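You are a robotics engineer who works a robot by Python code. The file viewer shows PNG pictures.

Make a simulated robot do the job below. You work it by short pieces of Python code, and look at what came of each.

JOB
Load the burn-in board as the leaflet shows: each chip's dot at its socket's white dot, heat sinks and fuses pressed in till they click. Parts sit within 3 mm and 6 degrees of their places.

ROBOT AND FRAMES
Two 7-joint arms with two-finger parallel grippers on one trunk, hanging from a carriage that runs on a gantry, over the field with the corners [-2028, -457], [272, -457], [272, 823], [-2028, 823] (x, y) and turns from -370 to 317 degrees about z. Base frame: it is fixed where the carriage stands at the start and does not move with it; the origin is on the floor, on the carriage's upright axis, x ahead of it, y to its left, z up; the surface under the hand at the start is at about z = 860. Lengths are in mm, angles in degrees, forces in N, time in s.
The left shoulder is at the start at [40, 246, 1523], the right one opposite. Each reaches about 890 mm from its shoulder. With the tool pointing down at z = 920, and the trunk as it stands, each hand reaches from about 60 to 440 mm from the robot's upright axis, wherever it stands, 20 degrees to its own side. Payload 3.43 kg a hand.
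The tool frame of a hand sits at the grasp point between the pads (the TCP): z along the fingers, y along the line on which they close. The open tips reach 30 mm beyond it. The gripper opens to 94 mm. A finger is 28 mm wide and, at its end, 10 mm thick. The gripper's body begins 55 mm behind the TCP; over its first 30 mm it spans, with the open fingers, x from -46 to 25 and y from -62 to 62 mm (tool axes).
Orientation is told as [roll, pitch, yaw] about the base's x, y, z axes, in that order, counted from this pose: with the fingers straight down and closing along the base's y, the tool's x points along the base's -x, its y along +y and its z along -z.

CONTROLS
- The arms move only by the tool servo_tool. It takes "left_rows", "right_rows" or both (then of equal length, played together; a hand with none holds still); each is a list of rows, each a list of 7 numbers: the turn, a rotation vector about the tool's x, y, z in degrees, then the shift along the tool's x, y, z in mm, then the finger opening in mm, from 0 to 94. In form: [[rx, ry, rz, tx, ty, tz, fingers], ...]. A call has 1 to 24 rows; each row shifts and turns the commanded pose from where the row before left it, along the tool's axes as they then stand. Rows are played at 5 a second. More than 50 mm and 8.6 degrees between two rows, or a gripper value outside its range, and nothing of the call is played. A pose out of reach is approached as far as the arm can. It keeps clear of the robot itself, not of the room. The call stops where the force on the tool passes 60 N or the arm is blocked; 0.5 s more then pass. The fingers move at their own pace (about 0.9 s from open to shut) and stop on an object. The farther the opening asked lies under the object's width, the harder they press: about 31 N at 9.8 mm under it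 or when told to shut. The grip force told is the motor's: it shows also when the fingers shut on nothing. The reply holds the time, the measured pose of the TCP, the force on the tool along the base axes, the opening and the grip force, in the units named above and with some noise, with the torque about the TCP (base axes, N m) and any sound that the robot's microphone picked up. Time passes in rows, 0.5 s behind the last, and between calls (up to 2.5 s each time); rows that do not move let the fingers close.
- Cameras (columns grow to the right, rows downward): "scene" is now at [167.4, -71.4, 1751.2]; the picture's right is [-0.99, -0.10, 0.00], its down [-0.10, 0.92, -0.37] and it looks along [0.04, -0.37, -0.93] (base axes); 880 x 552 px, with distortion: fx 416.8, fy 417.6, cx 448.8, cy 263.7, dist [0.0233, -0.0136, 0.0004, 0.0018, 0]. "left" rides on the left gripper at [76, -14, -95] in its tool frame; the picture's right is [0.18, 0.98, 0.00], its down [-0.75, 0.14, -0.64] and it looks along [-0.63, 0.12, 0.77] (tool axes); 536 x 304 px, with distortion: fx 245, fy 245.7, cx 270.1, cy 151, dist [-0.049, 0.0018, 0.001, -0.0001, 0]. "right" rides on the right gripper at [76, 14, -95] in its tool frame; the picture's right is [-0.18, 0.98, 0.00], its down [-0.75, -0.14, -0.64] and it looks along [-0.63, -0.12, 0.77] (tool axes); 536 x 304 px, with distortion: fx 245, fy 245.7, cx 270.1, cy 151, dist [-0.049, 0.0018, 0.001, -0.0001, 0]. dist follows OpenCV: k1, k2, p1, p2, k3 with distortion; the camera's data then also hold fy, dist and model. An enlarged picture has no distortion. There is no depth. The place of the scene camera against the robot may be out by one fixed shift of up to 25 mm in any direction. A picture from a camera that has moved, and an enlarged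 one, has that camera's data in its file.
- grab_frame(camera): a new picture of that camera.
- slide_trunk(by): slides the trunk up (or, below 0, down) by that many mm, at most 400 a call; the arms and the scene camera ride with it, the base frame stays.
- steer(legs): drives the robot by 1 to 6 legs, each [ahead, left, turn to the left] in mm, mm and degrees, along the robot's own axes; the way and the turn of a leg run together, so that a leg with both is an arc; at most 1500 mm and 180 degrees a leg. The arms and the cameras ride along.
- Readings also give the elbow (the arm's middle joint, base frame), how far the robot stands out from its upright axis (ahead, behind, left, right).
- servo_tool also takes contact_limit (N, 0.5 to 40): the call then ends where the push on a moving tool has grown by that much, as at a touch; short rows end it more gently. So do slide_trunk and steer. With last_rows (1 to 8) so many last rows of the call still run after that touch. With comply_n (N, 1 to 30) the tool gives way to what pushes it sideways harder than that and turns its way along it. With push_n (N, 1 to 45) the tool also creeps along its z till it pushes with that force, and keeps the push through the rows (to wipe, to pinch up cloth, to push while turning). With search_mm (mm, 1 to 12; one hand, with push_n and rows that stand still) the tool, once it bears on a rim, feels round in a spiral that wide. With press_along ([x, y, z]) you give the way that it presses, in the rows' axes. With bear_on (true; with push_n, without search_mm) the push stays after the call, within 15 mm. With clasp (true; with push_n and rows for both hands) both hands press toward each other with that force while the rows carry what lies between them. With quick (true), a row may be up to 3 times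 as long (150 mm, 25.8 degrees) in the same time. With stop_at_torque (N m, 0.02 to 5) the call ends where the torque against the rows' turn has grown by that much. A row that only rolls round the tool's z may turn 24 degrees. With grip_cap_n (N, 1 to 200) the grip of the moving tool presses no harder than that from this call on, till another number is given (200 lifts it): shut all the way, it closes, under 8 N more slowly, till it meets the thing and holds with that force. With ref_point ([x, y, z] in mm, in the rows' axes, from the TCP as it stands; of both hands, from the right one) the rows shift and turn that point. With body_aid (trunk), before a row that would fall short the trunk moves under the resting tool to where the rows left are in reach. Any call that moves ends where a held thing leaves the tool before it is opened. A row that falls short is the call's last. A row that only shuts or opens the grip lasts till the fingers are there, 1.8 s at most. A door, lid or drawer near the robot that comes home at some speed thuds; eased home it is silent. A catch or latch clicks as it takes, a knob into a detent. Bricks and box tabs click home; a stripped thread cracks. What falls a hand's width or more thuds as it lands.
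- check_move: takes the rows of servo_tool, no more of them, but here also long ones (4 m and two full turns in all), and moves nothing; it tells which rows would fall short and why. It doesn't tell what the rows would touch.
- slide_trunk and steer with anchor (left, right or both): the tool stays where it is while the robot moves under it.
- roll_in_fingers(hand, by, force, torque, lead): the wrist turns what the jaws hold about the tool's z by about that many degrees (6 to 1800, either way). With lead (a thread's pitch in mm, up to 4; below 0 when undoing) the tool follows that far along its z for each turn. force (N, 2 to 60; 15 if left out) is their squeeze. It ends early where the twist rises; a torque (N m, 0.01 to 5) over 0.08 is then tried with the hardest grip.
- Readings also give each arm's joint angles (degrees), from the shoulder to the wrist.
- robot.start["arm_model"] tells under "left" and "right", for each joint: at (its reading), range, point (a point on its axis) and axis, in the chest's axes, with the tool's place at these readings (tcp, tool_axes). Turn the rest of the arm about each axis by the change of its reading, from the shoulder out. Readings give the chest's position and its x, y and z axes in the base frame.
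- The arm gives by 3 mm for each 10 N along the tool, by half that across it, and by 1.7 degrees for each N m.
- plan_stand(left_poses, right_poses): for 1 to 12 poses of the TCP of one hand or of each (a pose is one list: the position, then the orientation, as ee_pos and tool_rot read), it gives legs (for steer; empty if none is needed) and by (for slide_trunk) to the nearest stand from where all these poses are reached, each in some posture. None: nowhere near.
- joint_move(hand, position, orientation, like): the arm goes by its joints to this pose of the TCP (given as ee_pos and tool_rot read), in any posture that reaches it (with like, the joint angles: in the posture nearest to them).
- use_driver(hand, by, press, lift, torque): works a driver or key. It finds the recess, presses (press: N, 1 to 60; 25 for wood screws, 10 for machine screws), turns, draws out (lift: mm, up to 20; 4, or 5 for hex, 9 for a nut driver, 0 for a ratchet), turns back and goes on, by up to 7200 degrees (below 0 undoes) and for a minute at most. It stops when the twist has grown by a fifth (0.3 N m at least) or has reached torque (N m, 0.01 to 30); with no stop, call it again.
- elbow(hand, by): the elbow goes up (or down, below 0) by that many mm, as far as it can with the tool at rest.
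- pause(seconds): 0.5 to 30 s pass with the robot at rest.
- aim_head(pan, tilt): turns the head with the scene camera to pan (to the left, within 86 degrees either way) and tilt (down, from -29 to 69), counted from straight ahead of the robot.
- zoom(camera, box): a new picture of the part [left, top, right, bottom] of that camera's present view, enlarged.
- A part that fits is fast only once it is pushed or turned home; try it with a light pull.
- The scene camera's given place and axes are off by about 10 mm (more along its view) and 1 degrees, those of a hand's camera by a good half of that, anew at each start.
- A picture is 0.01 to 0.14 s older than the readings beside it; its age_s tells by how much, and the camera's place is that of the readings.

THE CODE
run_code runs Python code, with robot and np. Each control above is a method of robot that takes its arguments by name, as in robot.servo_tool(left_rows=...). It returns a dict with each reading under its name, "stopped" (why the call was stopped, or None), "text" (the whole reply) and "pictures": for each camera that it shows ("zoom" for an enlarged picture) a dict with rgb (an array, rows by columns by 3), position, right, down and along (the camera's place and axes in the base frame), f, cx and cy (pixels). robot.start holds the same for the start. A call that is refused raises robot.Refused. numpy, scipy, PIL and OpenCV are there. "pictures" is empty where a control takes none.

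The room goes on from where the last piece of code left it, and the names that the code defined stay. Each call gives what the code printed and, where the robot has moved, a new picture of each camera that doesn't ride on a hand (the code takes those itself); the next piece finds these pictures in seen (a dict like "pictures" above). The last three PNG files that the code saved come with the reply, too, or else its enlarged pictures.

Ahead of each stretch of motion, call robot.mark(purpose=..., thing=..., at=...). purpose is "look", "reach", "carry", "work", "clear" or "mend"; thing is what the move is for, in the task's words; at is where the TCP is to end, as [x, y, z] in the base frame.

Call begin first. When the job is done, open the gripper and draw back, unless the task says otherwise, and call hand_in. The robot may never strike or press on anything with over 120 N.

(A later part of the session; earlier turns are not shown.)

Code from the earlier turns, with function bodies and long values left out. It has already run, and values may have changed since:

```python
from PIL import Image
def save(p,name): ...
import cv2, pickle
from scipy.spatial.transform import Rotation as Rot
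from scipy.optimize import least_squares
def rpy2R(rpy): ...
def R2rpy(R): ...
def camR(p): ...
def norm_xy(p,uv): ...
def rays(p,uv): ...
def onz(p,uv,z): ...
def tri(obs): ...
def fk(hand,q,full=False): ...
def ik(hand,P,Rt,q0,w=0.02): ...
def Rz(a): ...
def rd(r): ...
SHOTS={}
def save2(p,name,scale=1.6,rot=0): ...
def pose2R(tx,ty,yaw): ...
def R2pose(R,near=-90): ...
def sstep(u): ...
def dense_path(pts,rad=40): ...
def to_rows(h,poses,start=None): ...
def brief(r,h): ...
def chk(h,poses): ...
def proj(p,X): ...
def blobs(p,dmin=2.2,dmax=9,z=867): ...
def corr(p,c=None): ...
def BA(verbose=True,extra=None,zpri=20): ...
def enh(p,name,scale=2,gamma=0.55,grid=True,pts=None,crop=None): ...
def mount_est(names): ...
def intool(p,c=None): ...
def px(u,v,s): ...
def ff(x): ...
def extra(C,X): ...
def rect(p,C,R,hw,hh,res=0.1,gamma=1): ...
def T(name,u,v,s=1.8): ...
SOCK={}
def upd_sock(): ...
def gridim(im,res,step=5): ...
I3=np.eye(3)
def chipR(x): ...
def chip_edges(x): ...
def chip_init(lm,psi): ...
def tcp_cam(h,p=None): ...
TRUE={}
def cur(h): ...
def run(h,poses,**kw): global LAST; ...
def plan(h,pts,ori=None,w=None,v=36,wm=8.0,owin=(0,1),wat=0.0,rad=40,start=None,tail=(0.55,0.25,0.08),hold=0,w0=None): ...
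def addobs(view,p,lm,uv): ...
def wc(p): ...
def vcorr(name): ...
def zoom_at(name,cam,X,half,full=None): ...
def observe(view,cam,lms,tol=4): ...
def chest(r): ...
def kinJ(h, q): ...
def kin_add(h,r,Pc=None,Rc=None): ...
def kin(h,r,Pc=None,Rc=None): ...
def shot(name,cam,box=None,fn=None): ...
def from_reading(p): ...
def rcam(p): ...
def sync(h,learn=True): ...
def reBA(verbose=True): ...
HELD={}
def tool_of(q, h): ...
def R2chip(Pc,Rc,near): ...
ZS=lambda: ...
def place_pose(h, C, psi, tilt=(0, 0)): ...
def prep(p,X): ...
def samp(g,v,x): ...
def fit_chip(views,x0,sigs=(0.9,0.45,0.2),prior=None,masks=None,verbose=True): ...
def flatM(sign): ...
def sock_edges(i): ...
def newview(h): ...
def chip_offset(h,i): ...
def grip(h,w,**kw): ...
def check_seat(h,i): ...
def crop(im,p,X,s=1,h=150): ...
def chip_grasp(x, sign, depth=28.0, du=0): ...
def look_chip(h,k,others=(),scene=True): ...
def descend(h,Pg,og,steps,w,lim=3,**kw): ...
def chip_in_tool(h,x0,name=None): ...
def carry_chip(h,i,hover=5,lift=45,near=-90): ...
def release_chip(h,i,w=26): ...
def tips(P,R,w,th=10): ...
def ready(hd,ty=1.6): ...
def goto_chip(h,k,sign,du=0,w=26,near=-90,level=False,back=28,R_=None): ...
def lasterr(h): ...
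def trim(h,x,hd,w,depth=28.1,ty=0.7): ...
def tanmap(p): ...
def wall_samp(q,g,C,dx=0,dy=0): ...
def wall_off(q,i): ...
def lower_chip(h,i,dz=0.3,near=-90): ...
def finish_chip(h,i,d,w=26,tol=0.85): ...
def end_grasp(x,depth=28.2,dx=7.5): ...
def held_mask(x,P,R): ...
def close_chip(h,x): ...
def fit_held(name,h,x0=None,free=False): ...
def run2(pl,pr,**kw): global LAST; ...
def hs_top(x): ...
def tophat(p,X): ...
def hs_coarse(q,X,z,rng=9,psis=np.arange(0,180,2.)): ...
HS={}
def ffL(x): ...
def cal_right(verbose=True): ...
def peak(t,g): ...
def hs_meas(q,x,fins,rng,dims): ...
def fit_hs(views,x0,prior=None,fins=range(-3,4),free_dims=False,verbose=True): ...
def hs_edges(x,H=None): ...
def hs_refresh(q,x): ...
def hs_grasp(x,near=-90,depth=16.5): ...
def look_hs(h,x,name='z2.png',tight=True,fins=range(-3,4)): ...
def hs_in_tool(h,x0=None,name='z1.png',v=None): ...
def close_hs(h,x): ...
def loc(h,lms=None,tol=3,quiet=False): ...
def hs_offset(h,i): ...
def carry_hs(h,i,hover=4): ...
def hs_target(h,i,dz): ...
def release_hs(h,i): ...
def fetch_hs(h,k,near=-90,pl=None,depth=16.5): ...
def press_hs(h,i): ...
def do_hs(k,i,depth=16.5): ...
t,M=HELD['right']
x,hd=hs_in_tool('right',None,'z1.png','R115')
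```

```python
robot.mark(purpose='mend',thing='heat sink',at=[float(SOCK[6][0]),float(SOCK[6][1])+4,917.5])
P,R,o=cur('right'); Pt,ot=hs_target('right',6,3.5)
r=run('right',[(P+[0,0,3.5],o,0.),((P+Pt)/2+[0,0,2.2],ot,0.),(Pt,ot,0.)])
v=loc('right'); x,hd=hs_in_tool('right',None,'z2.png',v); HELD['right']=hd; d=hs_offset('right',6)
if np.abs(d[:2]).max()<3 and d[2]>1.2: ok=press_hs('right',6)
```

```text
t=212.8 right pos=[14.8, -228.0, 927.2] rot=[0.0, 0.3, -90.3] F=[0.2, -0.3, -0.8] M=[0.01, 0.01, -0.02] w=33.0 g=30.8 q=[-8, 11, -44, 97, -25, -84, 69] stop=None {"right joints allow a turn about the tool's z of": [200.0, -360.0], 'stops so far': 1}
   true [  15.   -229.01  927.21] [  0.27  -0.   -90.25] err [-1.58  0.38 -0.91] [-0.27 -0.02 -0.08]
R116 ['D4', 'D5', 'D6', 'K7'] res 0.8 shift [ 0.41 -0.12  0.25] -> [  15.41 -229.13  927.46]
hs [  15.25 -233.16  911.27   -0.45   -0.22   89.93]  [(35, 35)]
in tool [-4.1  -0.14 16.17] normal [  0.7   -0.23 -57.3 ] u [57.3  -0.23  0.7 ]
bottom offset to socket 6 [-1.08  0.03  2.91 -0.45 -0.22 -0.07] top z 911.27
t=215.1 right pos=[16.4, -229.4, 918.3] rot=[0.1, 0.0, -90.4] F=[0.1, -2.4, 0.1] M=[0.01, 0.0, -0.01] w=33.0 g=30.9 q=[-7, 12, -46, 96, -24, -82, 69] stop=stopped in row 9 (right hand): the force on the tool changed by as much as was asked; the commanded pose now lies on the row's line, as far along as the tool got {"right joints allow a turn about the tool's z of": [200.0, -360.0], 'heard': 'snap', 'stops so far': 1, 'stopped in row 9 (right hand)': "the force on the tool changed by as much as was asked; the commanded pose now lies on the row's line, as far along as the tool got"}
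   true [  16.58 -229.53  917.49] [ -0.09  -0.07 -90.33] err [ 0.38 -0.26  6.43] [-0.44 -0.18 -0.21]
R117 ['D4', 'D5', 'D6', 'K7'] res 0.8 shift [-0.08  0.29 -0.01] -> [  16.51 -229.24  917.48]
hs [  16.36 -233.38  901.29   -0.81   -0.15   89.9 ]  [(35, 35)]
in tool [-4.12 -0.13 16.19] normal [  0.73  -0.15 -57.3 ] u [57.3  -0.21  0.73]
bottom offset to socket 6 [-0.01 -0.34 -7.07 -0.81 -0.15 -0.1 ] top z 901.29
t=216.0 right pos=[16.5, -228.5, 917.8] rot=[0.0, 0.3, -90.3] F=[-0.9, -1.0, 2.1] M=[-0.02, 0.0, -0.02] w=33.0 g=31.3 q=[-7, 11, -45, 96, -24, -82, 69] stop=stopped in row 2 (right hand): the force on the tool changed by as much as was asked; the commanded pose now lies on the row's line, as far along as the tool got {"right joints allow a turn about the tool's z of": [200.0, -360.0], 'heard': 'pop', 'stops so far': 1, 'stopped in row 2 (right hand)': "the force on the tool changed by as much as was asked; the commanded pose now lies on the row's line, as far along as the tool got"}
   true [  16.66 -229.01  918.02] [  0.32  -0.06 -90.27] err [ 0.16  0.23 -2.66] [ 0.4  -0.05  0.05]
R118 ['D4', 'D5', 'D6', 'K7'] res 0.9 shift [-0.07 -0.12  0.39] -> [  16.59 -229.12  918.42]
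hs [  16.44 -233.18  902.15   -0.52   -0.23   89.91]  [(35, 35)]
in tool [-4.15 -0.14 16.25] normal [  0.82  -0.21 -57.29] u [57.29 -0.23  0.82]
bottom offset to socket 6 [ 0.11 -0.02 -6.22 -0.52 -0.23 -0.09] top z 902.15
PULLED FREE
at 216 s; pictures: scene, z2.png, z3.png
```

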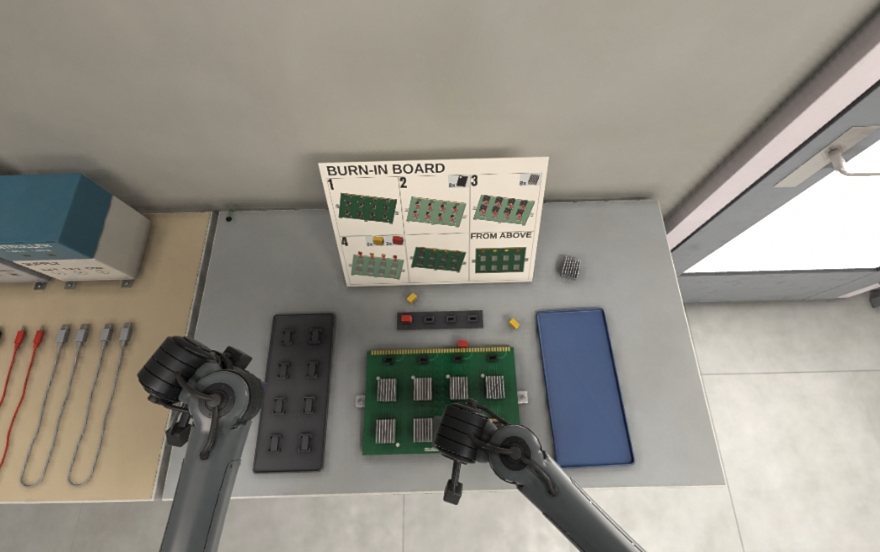

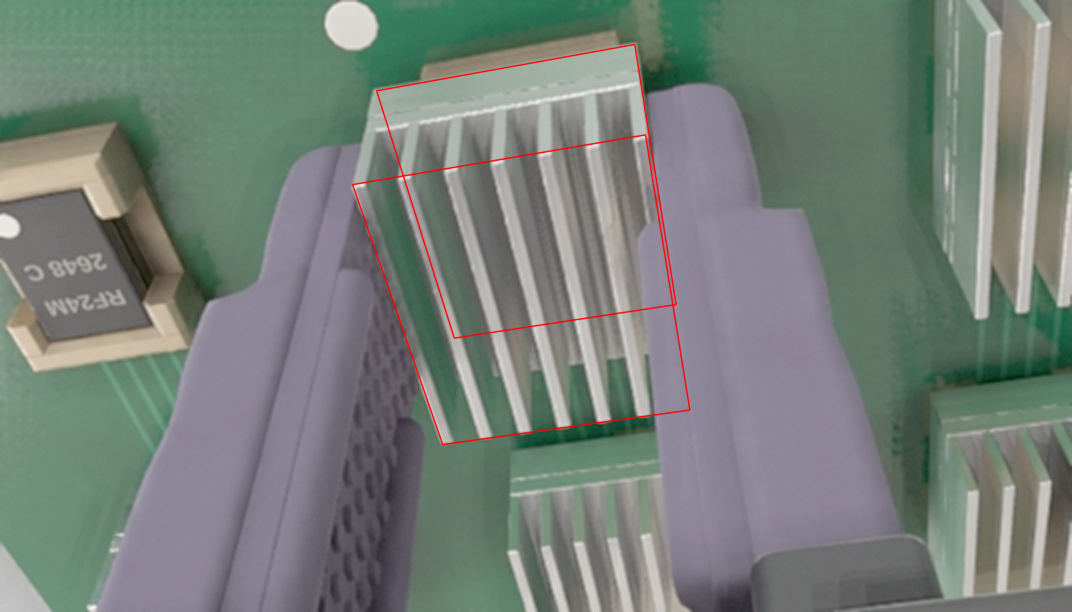

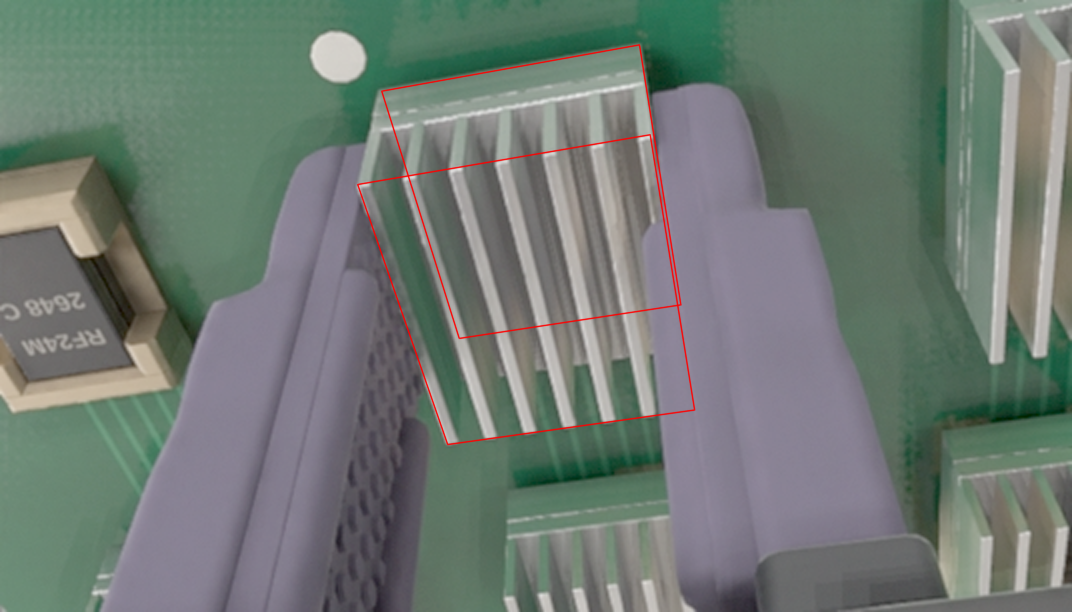

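```python
def press_hs(h,i,lim=12,pull=2.5):
    t,M=HELD[h]; HELD[h]=(t,Rot.from_matrix([M,flatM(1)]).mean().as_matrix())
    Pt,ot=hs_target(h,i,0); Pt=Pt+0.25*lasterr(h)*[1,1,0]; g=cur(h)[0][2]-Pt[2]
    robot.mark(purpose='work',thing='heat sink',at=[float(a) for a in Pt-[0,0,7.2]])
    ps=[(Pt+[0,0,dz],ot,0.) for dz in (3,1.2,-0.8,-3,-5.2,-7.2,-9,-10.5,-12,-13.5,-15) if dz<g-1]
    r=run(h,ps,contact_limit=lim); heard=r.get('heard')
    v=loc(h); x,hd=hs_in_tool(h,None,'z3.png',v); HELD[h]=hd; d=hs_offset(h,i)
    if heard!='snap' or d[2]>-6.3: print('NOT HOME',heard); return False
    P,R,o=cur(h); r=run(h,[(P+[0,0,dz],o,0.) for dz in (0.6,1.2,1.8,2.4,3.0)],contact_limit=pull)
    v=loc(h); x,hd=hs_in_tool(h,None,'z3.png',v); HELD[h]=hd; d=hs_offset(h,i)
    ok=bool(r['stopped']) and d[2]<-6.3 and not r.get('heard'); print('holds' if ok else 'PULLED FREE'); return ok
robot.mark(purpose='mend',thing='heat sink',at=[16.5,-229.,927.])
P,R,o=cur('right')
r=run('right',[(P+[0,0,dz],o,0.) for dz in (2,5,8,9)])
v=loc('right'); x,hd=hs_in_tool('right',None,'z2.png',v); HELD['right']=hd; d=hs_offset('right',6)
if np.abs(d[:2]).max()<3 and d[2]>0.8: ok=press_hs('right',6,lim=16)
```

```text
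t=217.1 right pos=[16.0, -227.0, 926.3] rot=[0.1, 0.5, -90.2] F=[0.1, -0.3, -0.4] M=[-0.02, -0.01, 0.0] w=33.0 g=31.1 q=[-8, 11, -44, 97, -25, -83, 69] stop=None {"right joints allow a turn about the tool's z of": [200.0, -360.0], 'stops so far': 1}
   true [  15.97 -227.69  925.28] [  0.48  -0.01 -90.27] err [-0.63  1.43 -2.14] [0.19 0.01 0.05]
R119 ['D4', 'D5', 'D6', 'K7'] res 0.9 shift [0.39 0.45 0.34] -> [  16.36 -227.25  925.62]
hs [  16.19 -231.22  909.4    -0.32   -0.21   89.95]  [(35, 35)]
in tool [-4.11 -0.14 16.19] normal [  0.81  -0.22 -57.29] u [57.29 -0.24  0.81]
bottom offset to socket 6 [-0.15  2.02  1.03 -0.32 -0.21 -0.05] top z 909.40
t=219.4 right pos=[16.3, -229.5, 917.3] rot=[0.0, 0.3, -90.2] F=[-2.1, -0.1, 0.7] M=[-0.01, 0.01, -0.01] w=33.0 g=30.6 q=[-7, 12, -46, 95, -24, -82, 69] stop=stopped in row 9 (right hand): the force on the tool changed by as much as was asked; the commanded pose now lies on the row's line, as far along as the tool got {"right joints allow a turn about the tool's z of": [200.0, -360.0], 'heard': 'snap', 'stops so far': 1, 'stopped in row 9 (right hand)': "the force on the tool changed by as much as was asked; the commanded pose now lies on the row's line, as far along as the tool got"}
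   true [  16.19 -229.12  916.86] [  0.28   0.03 -90.22] err [-0.26 -0.11  7.28] [-0.13 -0.08 -0.1 ]
R120 ['D4', 'D5', 'D6', 'K7'] res 1.0 shift [ 0.34 -0.31  0.59] -> [  16.54 -229.42  917.45]
hs [  16.36 -233.4   901.29   -0.62   -0.19   89.94]  [(35, 35)]
in tool [-4.05 -0.15 16.14] normal [  0.87  -0.23 -57.29] u [57.29 -0.22  0.87]
bottom offset to socket 6 [ 0.01 -0.29 -7.07 -0.62 -0.19 -0.06] top z 901.29
t=220.4 right pos=[16.2, -229.5, 917.3] rot=[0.1, 0.3, -90.2] F=[0.1, 0.2, -1.0] M=[0.0, 0.02, -0.01] w=33.0 g=30.9 q=[-7, 12, -46, 95, -24, -82, 69] stop=stopped in row 2 (right hand): the force on the tool changed by as much as was asked; the commanded pose now lies on the row's line, as far along as the tool got {"right joints allow a turn about the tool's z of": [200.0, -360.0], 'stops so far': 1, 'stopped in row 2 (right hand)': "the force on the tool changed by as much as was asked; the commanded pose now lies on the row's line, as far along as the tool got"}
   true [  16.58 -229.95  917.37] [  0.23  -0.07 -90.28] err [ 0.04 -0.52 -3.08] [-0.01 -0.11  0.  ]
R121 ['D4', 'D5', 'D6', 'K7'] res 0.9 shift [-0.09  0.52  0.08] -> [  16.49 -229.43  917.45]
hs [  16.34 -233.42  901.27   -0.75   -0.28   89.93]  [(35, 35)]
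in tool [-4.07 -0.14 16.16] normal [  0.99  -0.28 -57.29] u [57.29 -0.22  1.  ]
bottom offset to socket 6 [ 0.03 -0.36 -7.09 -0.75 -0.28 -0.07] top z 901.27
holds
at 220 s; pictures: scene, z2.png, z3.png
```

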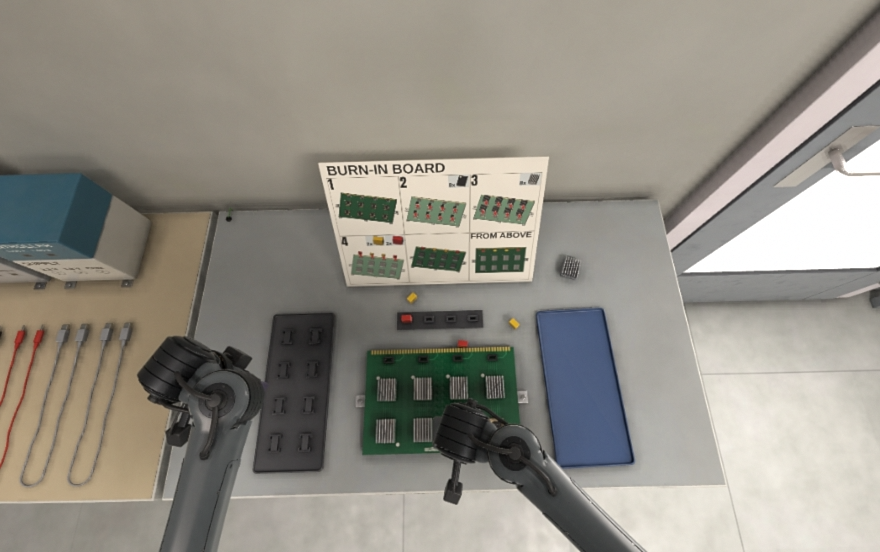

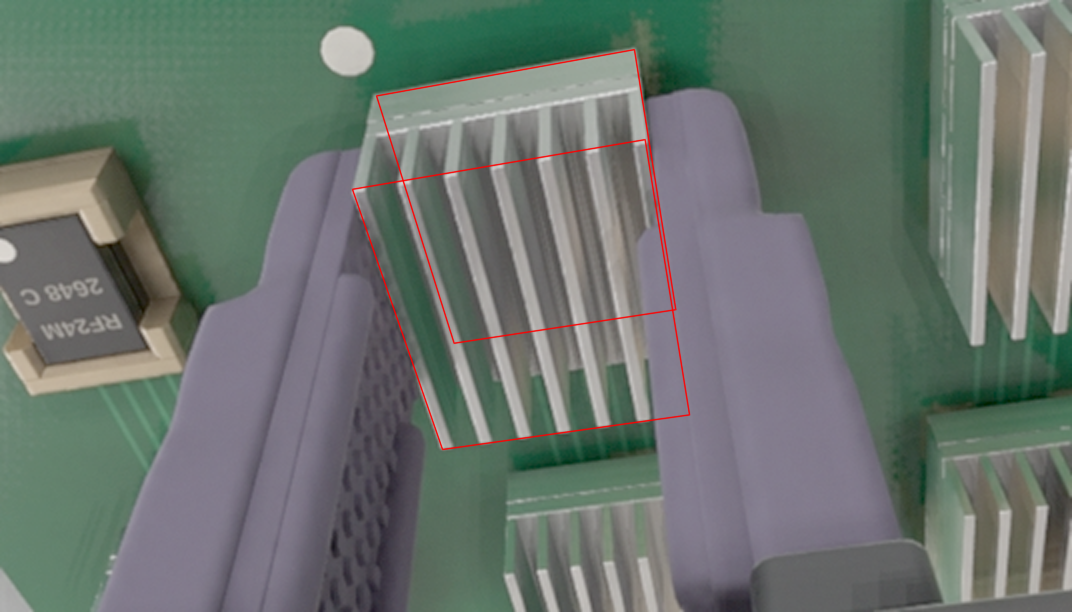

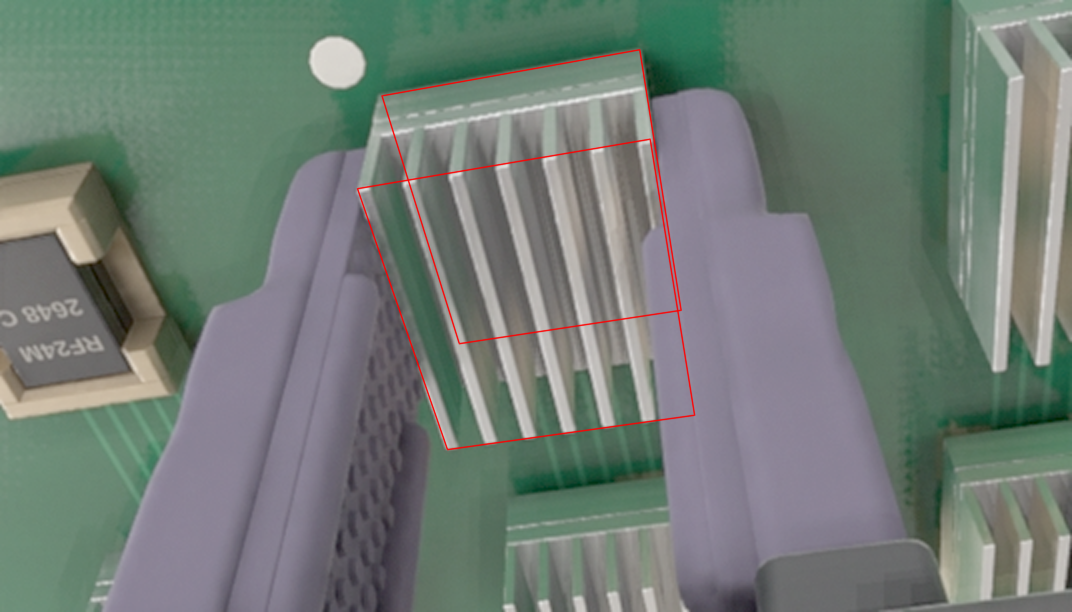

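```python
release_hs('right',6)
SF=wc(shot('S9','scene')); print('leaflet foot',onz(SF,[[533,281],[346,287]],860),'top',onz(SF,[[549,157]],1100))
def look_hs(h,x,name='z2.png'):
    v=newview(h); shot(v,h); zoom_at(v+'h',h,x[:3],62); q=wc(SHOTS[v+'h']); xc,sc=hs_refresh(q,x); u=chipR(xc)[:,1]; best=None
    for s in (0,-2.5,2.5,-5,5,-7.5,7.5):
        x0=xc.copy(); x0[:3]+=s*u
        x1,inl=fit_hs([q],x0,prior=(x0,np.array([9,9,.7,.3,.3,30])),verbose=False)
        if best is None or inl[0][0]>best[1][0][0]: best=(x1,inl)
    x1,inl=best; print('hs',x1,inl,'score %.2f moved by'%sc,x1-x)
    enh(q,name,2,pts=hs_edges(x1)); return v,x1,(sc>0.6 and inl[0][0]>=43)
x=fetch_hs('right',0)
if x is not None: d=carry_hs('right',7)
```

```text
t=221.1 right pos=[16.2, -229.5, 917.3] rot=[0.1, 0.3, -90.2] F=[-1.1, -0.2, 0.7] M=[0.02, 0.01, 0.01] w=48.2 g=0.0 q=[-7, 12, -46, 95, -24, -82, 69] stop=None {'left_mean force': [0.07, 0.08, 0.06], 'right_mean force': [-0.1, -0.02, 0.31], "right joints allow a turn about the tool's z of": [200.0, -360.0], 'stops so far': 1}
   true [  15.64 -229.67  917.08] [  0.25  -0.01 -90.24] err [-0.85 -0.25 -0.37] [0.   0.   0.05]
leaflet foot [[-160.94 -541.06  860.  ]
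 [ 265.58 -539.38  860.  ]] top [[-165.33 -704.15 1100.  ]]
every row is in reach
t=224.4 right pos=[-245.0, -565.3, 924.5] rot=[-0.2, -0.1, -109.1] F=[-0.1, 0.6, -0.3] M=[-0.01, -0.02, 0.0] w=48.2 g=0.1 q=[35, 6, -4, 36, -20, -70, 36] stop=None {"right joints allow a turn about the tool's z of": [210.0, -240.0], 'stops so far': 1}
   true [-244.53 -566.32  924.91] [   0.06    0.33 -109.16] err [ 1.35 -0.83  1.41] [0.06 0.33 0.34]
hs [-246.08 -566.6   882.52   -0.32   -0.21   70.56] [(49, 49)] score 0.90 moved by [-0.19 -1.12 -0.48 -0.31 -0.21  0.06]
t=226.0 right pos=[-243.5, -568.0, 900.0] rot=[0.2, 0.1, -109.6] F=[0.0, -0.1, -0.1] M=[0.01, 0.0, 0.0] w=48.2 g=0.2 q=[42, 5, -5, 20, -14, -60, 32] stop=None {"right joints allow a turn about the tool's z of": [180.0, -210.0], 'stops so far': 1}
   true [-243.33 -568.01  899.77] [   0.07   -0.17 -109.63] err [ 2.21 -1.07  0.19] [ 0.07 -0.17 -0.19]
hs [-246.33 -566.13  882.48   -0.37   -0.16   70.57] [(46, 47)] score 0.87 moved by [-0.25  0.48 -0.04 -0.05  0.05  0.01]
in tool [ 0.73 -3.49 17.29]
not ready
at 226 s; pictures: scene, z2.png, z1.png
```

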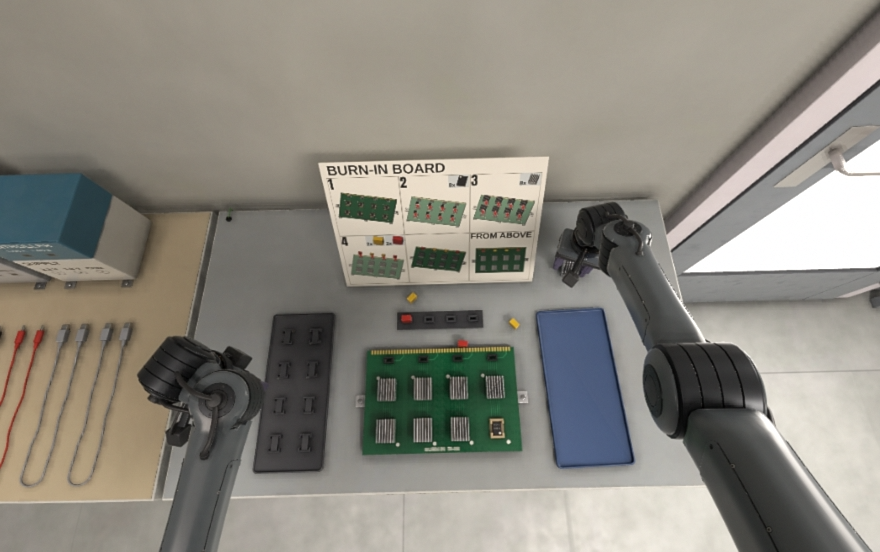

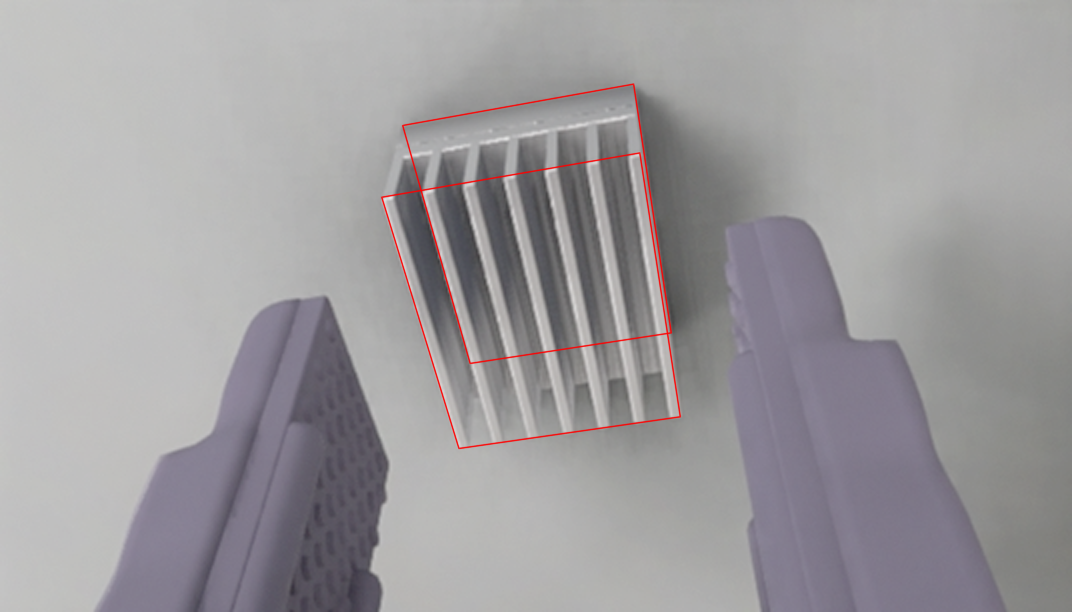

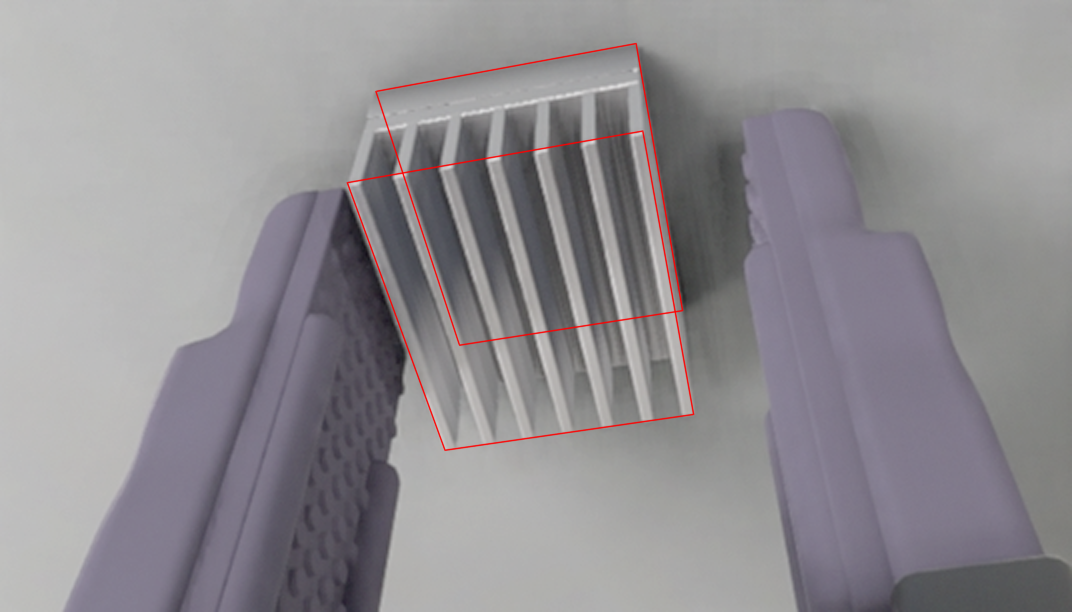

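```python
v,x,ok=look_hs('right',HS[0],'z1.png'); P,R,o=cur('right'); t=R.T@(x[:3]-P)
g=P+R@[0,t[1]*0.85,0]
r=run('right',[(g,o,48.),(g,o,0.)],grip_cap_n=200)
P,R=TRUE['right']; t=R.T@(x[:3]-P); t[1]=0; x0=x.copy(); x0[:3]=P+R@t
x,hd=hs_in_tool('right',x0); M=hd[1]
if M[0,1]<0: M=M@np.diag([-1,-1,1])
HELD['right']=(hd[0],M)
if 30<r['right_width']<34.5 and r['right_finger_force']>20: d=carry_hs('right',7)
```

```text
hs [-246.34 -566.13  882.46   -0.4    -0.04   70.56] [(47, 48)] score 0.87 moved by [-0.45 -0.64 -0.54 -0.4  -0.04  0.06]
t=227.3 right pos=[-247.9, -567.2, 897.8] rot=[0.2, 0.1, -109.6] F=[-0.5, 0.4, 0.1] M=[-0.01, -0.06, -0.01] w=32.9 g=30.8 q=[42, 5, -5, 19, -14, -60, 31] stop=None {"right joints allow a turn about the tool's z of": [180.0, -210.0], 'stops so far': 1}
   true [-246.59 -567.19  898.18] [   0.06   -0.17 -109.63] err [-0.46 -0.18 -1.58] [-0.01 -0.01 -0.  ]
hs [-246.42 -566.5   882.28   -0.53   -0.29   70.58]  [(33, 33)]
in tool [ 0.68 -0.11 15.91] normal [  0.51  -0.31 -57.3 ] u [57.3  -0.21  0.52]
every row is in reach
t=230.6 right pos=[-57.0, -232.2, 930.1] rot=[-0.4, 0.2, -89.9] F=[0.4, -0.6, 0.3] M=[0.0, 0.0, 0.05] w=32.9 g=31.0 q=[-15, 14, -32, 103, -32, -82, 64] stop=None {"right joints allow a turn about the tool's z of": [220.0, -350.0], 'stops so far': 1}
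   true [ -56.75 -231.74  929.35] [  0.28   0.44 -89.94] err [-1.38  2.39  1.08] [-0.24  0.13  0.27]
R126 ['D5', 'D6', 'D7'] res 0.3 shift [ 0.14 -0.2   0.25] -> [ -56.61 -231.94  929.6 ]
hs [ -56.88 -231.37  913.58   -0.5     0.04   90.41]  [(35, 35)]
in tool [ 0.5  -0.15 16.02] normal [  0.77  -0.38 -57.29] u [57.29 -0.35  0.77]
bottom offset to socket 7 [-1.33  1.74  5.21 -0.5   0.04  0.41] top z 913.58
at 231 s; pictures: scene, z1.png, z2.png, r.png
```

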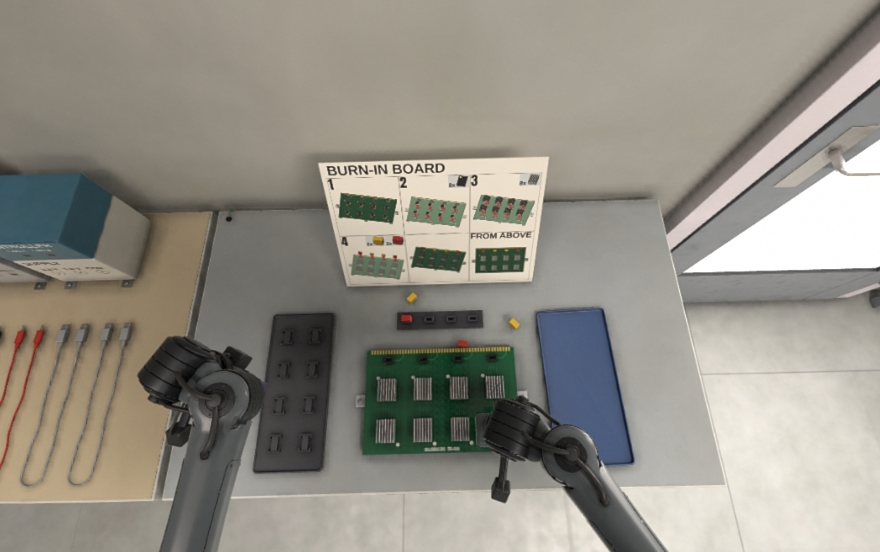

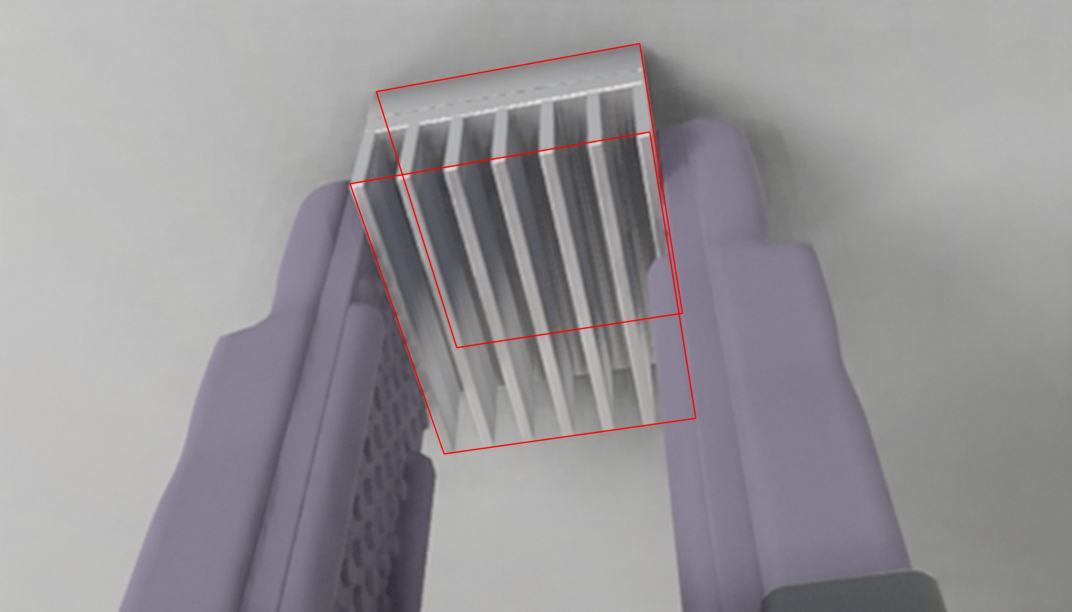

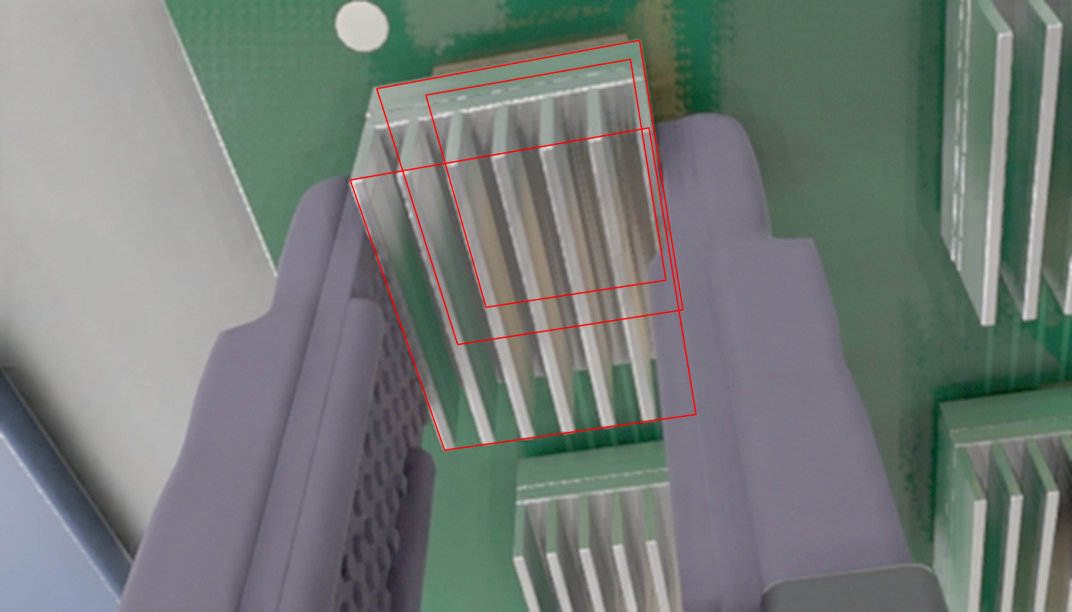

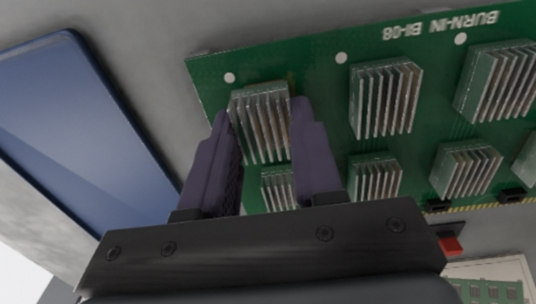

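```python
ok=press_hs('right',7,lim=14)
if ok: release_hs('right',7)
SF=wc(shot('S10','scene'))
FPX={'Ya':(412,297),'Ra':(406,318),'Rb':(462,343),'Yb':(515,323)}; HP=[(389,360),(424,359),(458,358),(493,357)]
ims=[]
for k,uv in list(FPX.items())+[('H%d'%i,u) for i,u in enumerate(HP)]:
    X=onz(SF,uv,882)[0]; p=zoom_at('S10'+k,'scene',X,30,SF); q=wc(p); ims.append(crop(enh(q,None,1,0.7),q,X,1,110)); print(k,X)
Image.fromarray(np.vstack([np.hstack(ims[:4]),np.hstack(ims[4:])])).resize((1408,704),Image.LANCZOS).save('z1.png')
```

```text
t=233.0 right pos=[-55.2, -233.3, 917.6] rot=[-0.1, 0.4, -90.4] F=[-2.8, 0.5, 1.0] M=[-0.05, 0.0, 0.0] w=32.9 g=31.2 q=[-12, 15, -33, 100, -34, -80, 68] stop=stopped in row 9 (right hand): the force on the tool changed by as much as was asked; the commanded pose now lies on the row's line, as far along as the tool got {"right joints allow a turn about the tool's z of": [210.0, -350.0], 'heard': 'snap', 'stops so far': 1, 'stopped in row 9 (right hand)': "the force on the tool changed by as much as was asked; the commanded pose now lies on the row's line, as far along as the tool got"}
   true [ -55.85 -234.3   917.22] [  0.42   0.2  -90.48] err [-0.13 -0.98  7.84] [ 0.03  0.01 -0.31]
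R127 ['D5', 'D6', 'D7'] res 0.4 shift [0.49 0.32 0.1 ] -> [ -55.35 -233.97  917.32]
hs [ -55.59 -233.25  901.35   -0.54   -0.21   89.8 ]  [(35, 35)]
in tool [ 0.6  -0.19 15.98] normal [  0.97  -0.4  -57.29] u [57.29 -0.27  0.97]
bottom offset to socket 7 [ 0.07 -0.17 -7.02 -0.54 -0.21 -0.2 ] top z 901.35
t=234.1 right pos=[-55.2, -233.3, 917.6] rot=[0.0, 0.4, -90.4] F=[-0.6, -1.2, -0.2] M=[-0.04, -0.02, -0.01] w=32.9 g=31.5 q=[-13, 15, -33, 100, -34, -80, 68] stop=stopped in row 3 (right hand): the force on the tool changed by as much as was asked; the commanded pose now lies on the row's line, as far along as the tool got {"right joints allow a turn about the tool's z of": [210.0, -350.0], 'stops so far': 1, 'stopped in row 3 (right hand)': "the force on the tool changed by as much as was asked; the commanded pose now lies on the row's line, as far along as the tool got"}
   true [ -55.56 -234.08  917.48] [  0.41   0.13 -90.45] err [-0.21 -0.1  -2.84] [-0.01 -0.05  0.03]
R128 ['D5', 'D6', 'D7'] res 0.4 shift [ 0.16  0.1  -0.16] -> [ -55.4  -233.98  917.32]
hs [ -55.62 -233.32  901.31   -0.65   -0.34   89.82]  [(35, 35)]
in tool [ 0.54 -0.18 16.01] normal [  1.07  -0.48 -57.29] u [57.29 -0.28  1.07]
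bottom offset to socket 7 [ 0.09 -0.27 -7.05 -0.65 -0.34 -0.18] top z 901.31
holds
t=234.6 right pos=[-55.2, -233.4, 917.6] rot=[0.0, 0.4, -90.4] F=[0.6, -0.5, -0.2] M=[0.0, 0.01, 0.01] w=48.1 g=0.0 q=[-13, 15, -33, 100, -34, -80, 68] stop=None {'left_mean force': [0.03, -0.15, 0.32], 'right_mean force': [-0.23, -0.46, -0.25], "right joints allow a turn about the tool's z of": [210.0, -350.0], 'stops so far': 1}
   true [ -55.39 -234.32  917.5 ] [  0.39   0.1  -90.48] err [ 0.02 -0.35  0.18] [-0.03 -0.03 -0.02]
Ya [ 112.45 -504.4   882.  ]
Ra [ 125.07 -457.6   882.  ]
Rb [   6.18 -400.51  882.  ]
Yb [-108.66 -440.16  882.  ]
H0 [ 159.35 -369.47  882.  ]
H1 [  86.43 -369.52  882.  ]
H2 [  15.65 -369.68  882.  ]
H3 [ -57.08 -369.85  882.  ]
at 235 s; pictures: scene, z3.png, z1.png
```

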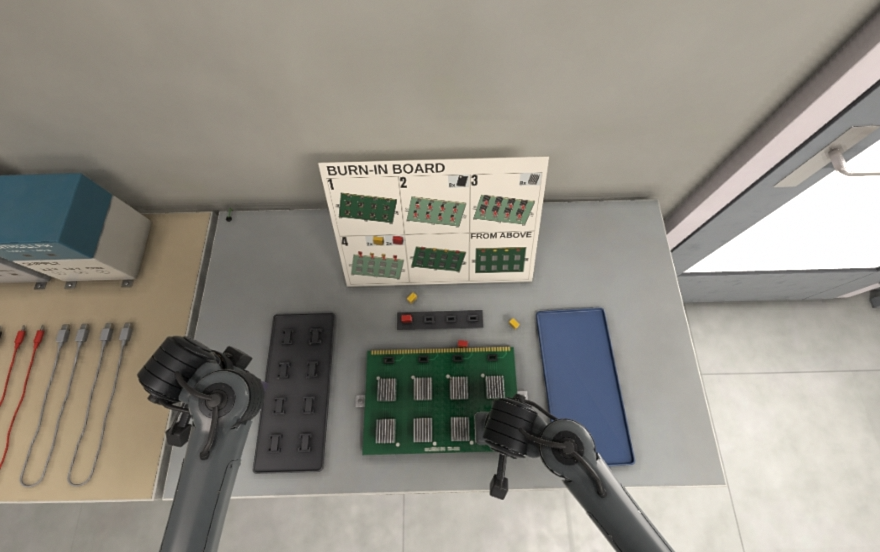

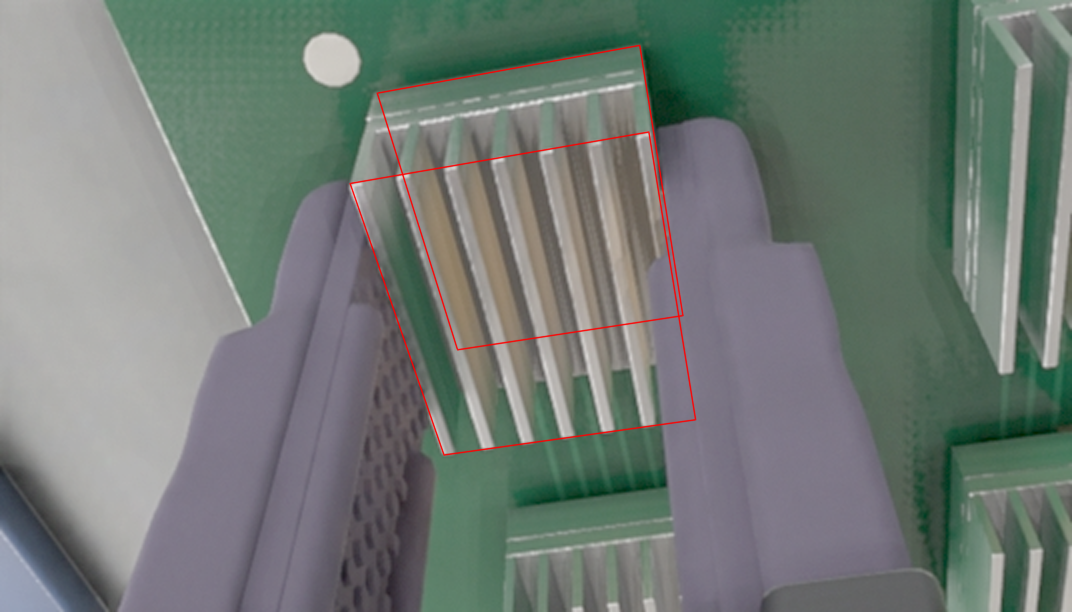

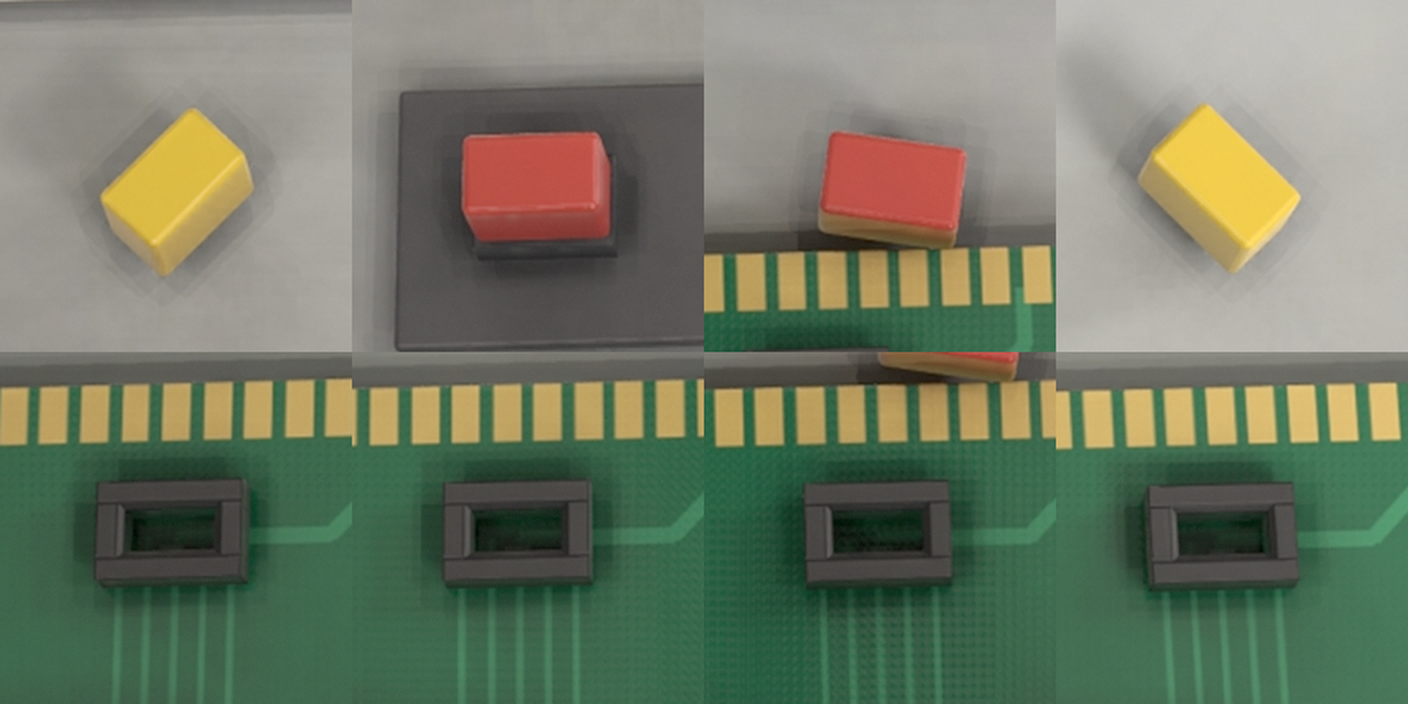

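```python
def fuse_mask(q,col,X):
    hsv=cv2.cvtColor(q['rgb'],cv2.COLOR_RGB2HSV).astype(np.float32); Hh,Ss,Vv=hsv[...,0],hsv[...,1],hsv[...,2]
    hue=((Hh<13)|(Hh>170)) if col=='R' else ((Hh>15)&(Hh<32))
    m=(hue&(Ss>105)&(Vv>45)).astype(np.uint8); m=cv2.morphologyEx(m,cv2.MORPH_OPEN,np.ones((5,5),np.uint8)); m=cv2.morphologyEx(m,cv2.MORPH_CLOSE,np.ones((5,5),np.uint8))
    n,lab,st,ce=cv2.connectedComponentsWithStats(m)
    if n<2: return None
    uv=proj(q,X)[0]; s=q['f']/((np.array(X)-q['position'])@q['along']); c=[i for i in range(1,n) if st[i,4]>30*s*s]
    if not c: return None
    return (lab==min(c,key=lambda i:np.linalg.norm(ce[i]-uv))).astype(np.uint8)
ANG=np.radians(np.arange(0,360,6)); DIRS=np.c_[np.cos(ANG),np.sin(ANG)]
FD=np.array([20.,12.,14.]); FR=0.8
def fuse_pts(x,dims,r=0):
    R=Rot.from_rotvec(np.radians([x[3],x[4],0])).as_matrix()@Rz(x[5])
    return x[:3]+np.array([[a*(dims[0]/2-r),b*(dims[1]/2-r),c] for c in(-r,-dims[2]+r) for a,b in((1,1),(1,-1),(-1,-1),(-1,1))])@R.T
def fuse_edges(x,dims=None):
    c=fuse_pts(x,FD if dims is None else dims); return [c[[0,1,2,3,0]],c[[4,5,6,7,4]]]
def fit_fuse(views,col,x0,prior,free_dims=False,verbose=True):
    data=[]
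    for q in views:
        m=fuse_mask(q,col,x0[:3]-[0,0,5])
        if m is None: print('no mask'); continue
        ys,xs=np.nonzero(m); data.append((q,(np.c_[xs,ys]@DIRS.T).max(0)+0.4))
    def f(y,info=False):
        c=fuse_pts(y,y[6:] if free_dims else FD,FR); r=[]
        for q,h in data:
            s=q['f']/((y[:3]-q['position'])@q['along']); r.append((((proj(q,c)@DIRS.T).max(0)-h)/s+FR)/0.12)
        if info: return r
        return np.concatenate(r+[(y[:6]-prior[0])/prior[1]])
    y=np.r_[x0,FD] if free_dims else np.array(x0,float)
    y=least_squares(f,y,loss='soft_l1',f_scale=3).x; y=least_squares(f,y,loss='cauchy',f_scale=1.5).x
    inl=[int((np.abs(r)<2).sum()) for r in f(y,True)]
    if verbose: print('fuse',y,inl)
    return y,inl
FU={}
for k,psi,z,vs in (('Yb',-45,883,['S10Yb','L2c','L1c']),('Ya',45,883,['S10Ya','L1c']),('Ra',0,887,['S10Ra','L1c'])):
    x0=np.r_[onz(SF,FPX[k],z-3)[0][:2],z,0,0,psi]
    FU[k],_=fit_fuse([vcorr(v) for v in vs],k[0],x0,(x0,np.array([9,9,9,.3,.3,30])),True)
enh(vcorr('L2c'),'z1.png',2,pts=fuse_edges(FU['Yb'][:6],FU['Yb'][6:]))
ims=[gridim(rect(vcorr(n),[SOCK[3][0],-369.5,z],I3,17,12,0.08,0.45),0.08) for z in (882,885) for n in ('L2c','S10H3','R77h')]
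Image.fromarray(np.vstack([np.hstack(ims[:3]),np.hstack(ims[3:])])).save('z2.png')
```

```text
fuse [-107.37 -440.32  883.68   -0.04    0.74  -48.64   19.47   11.33   17.76] [48, 54, 25]
fuse [ 112.97 -504.08  883.37    0.12   -0.47   44.87   19.56   12.32   15.5 ] [53, 31]
fuse [ 124.27 -456.56  888.4     0.2     0.22    0.12   20.14   12.13   16.85] [60, 34]
at 235 s; pictures: z1.png, z2.png
```

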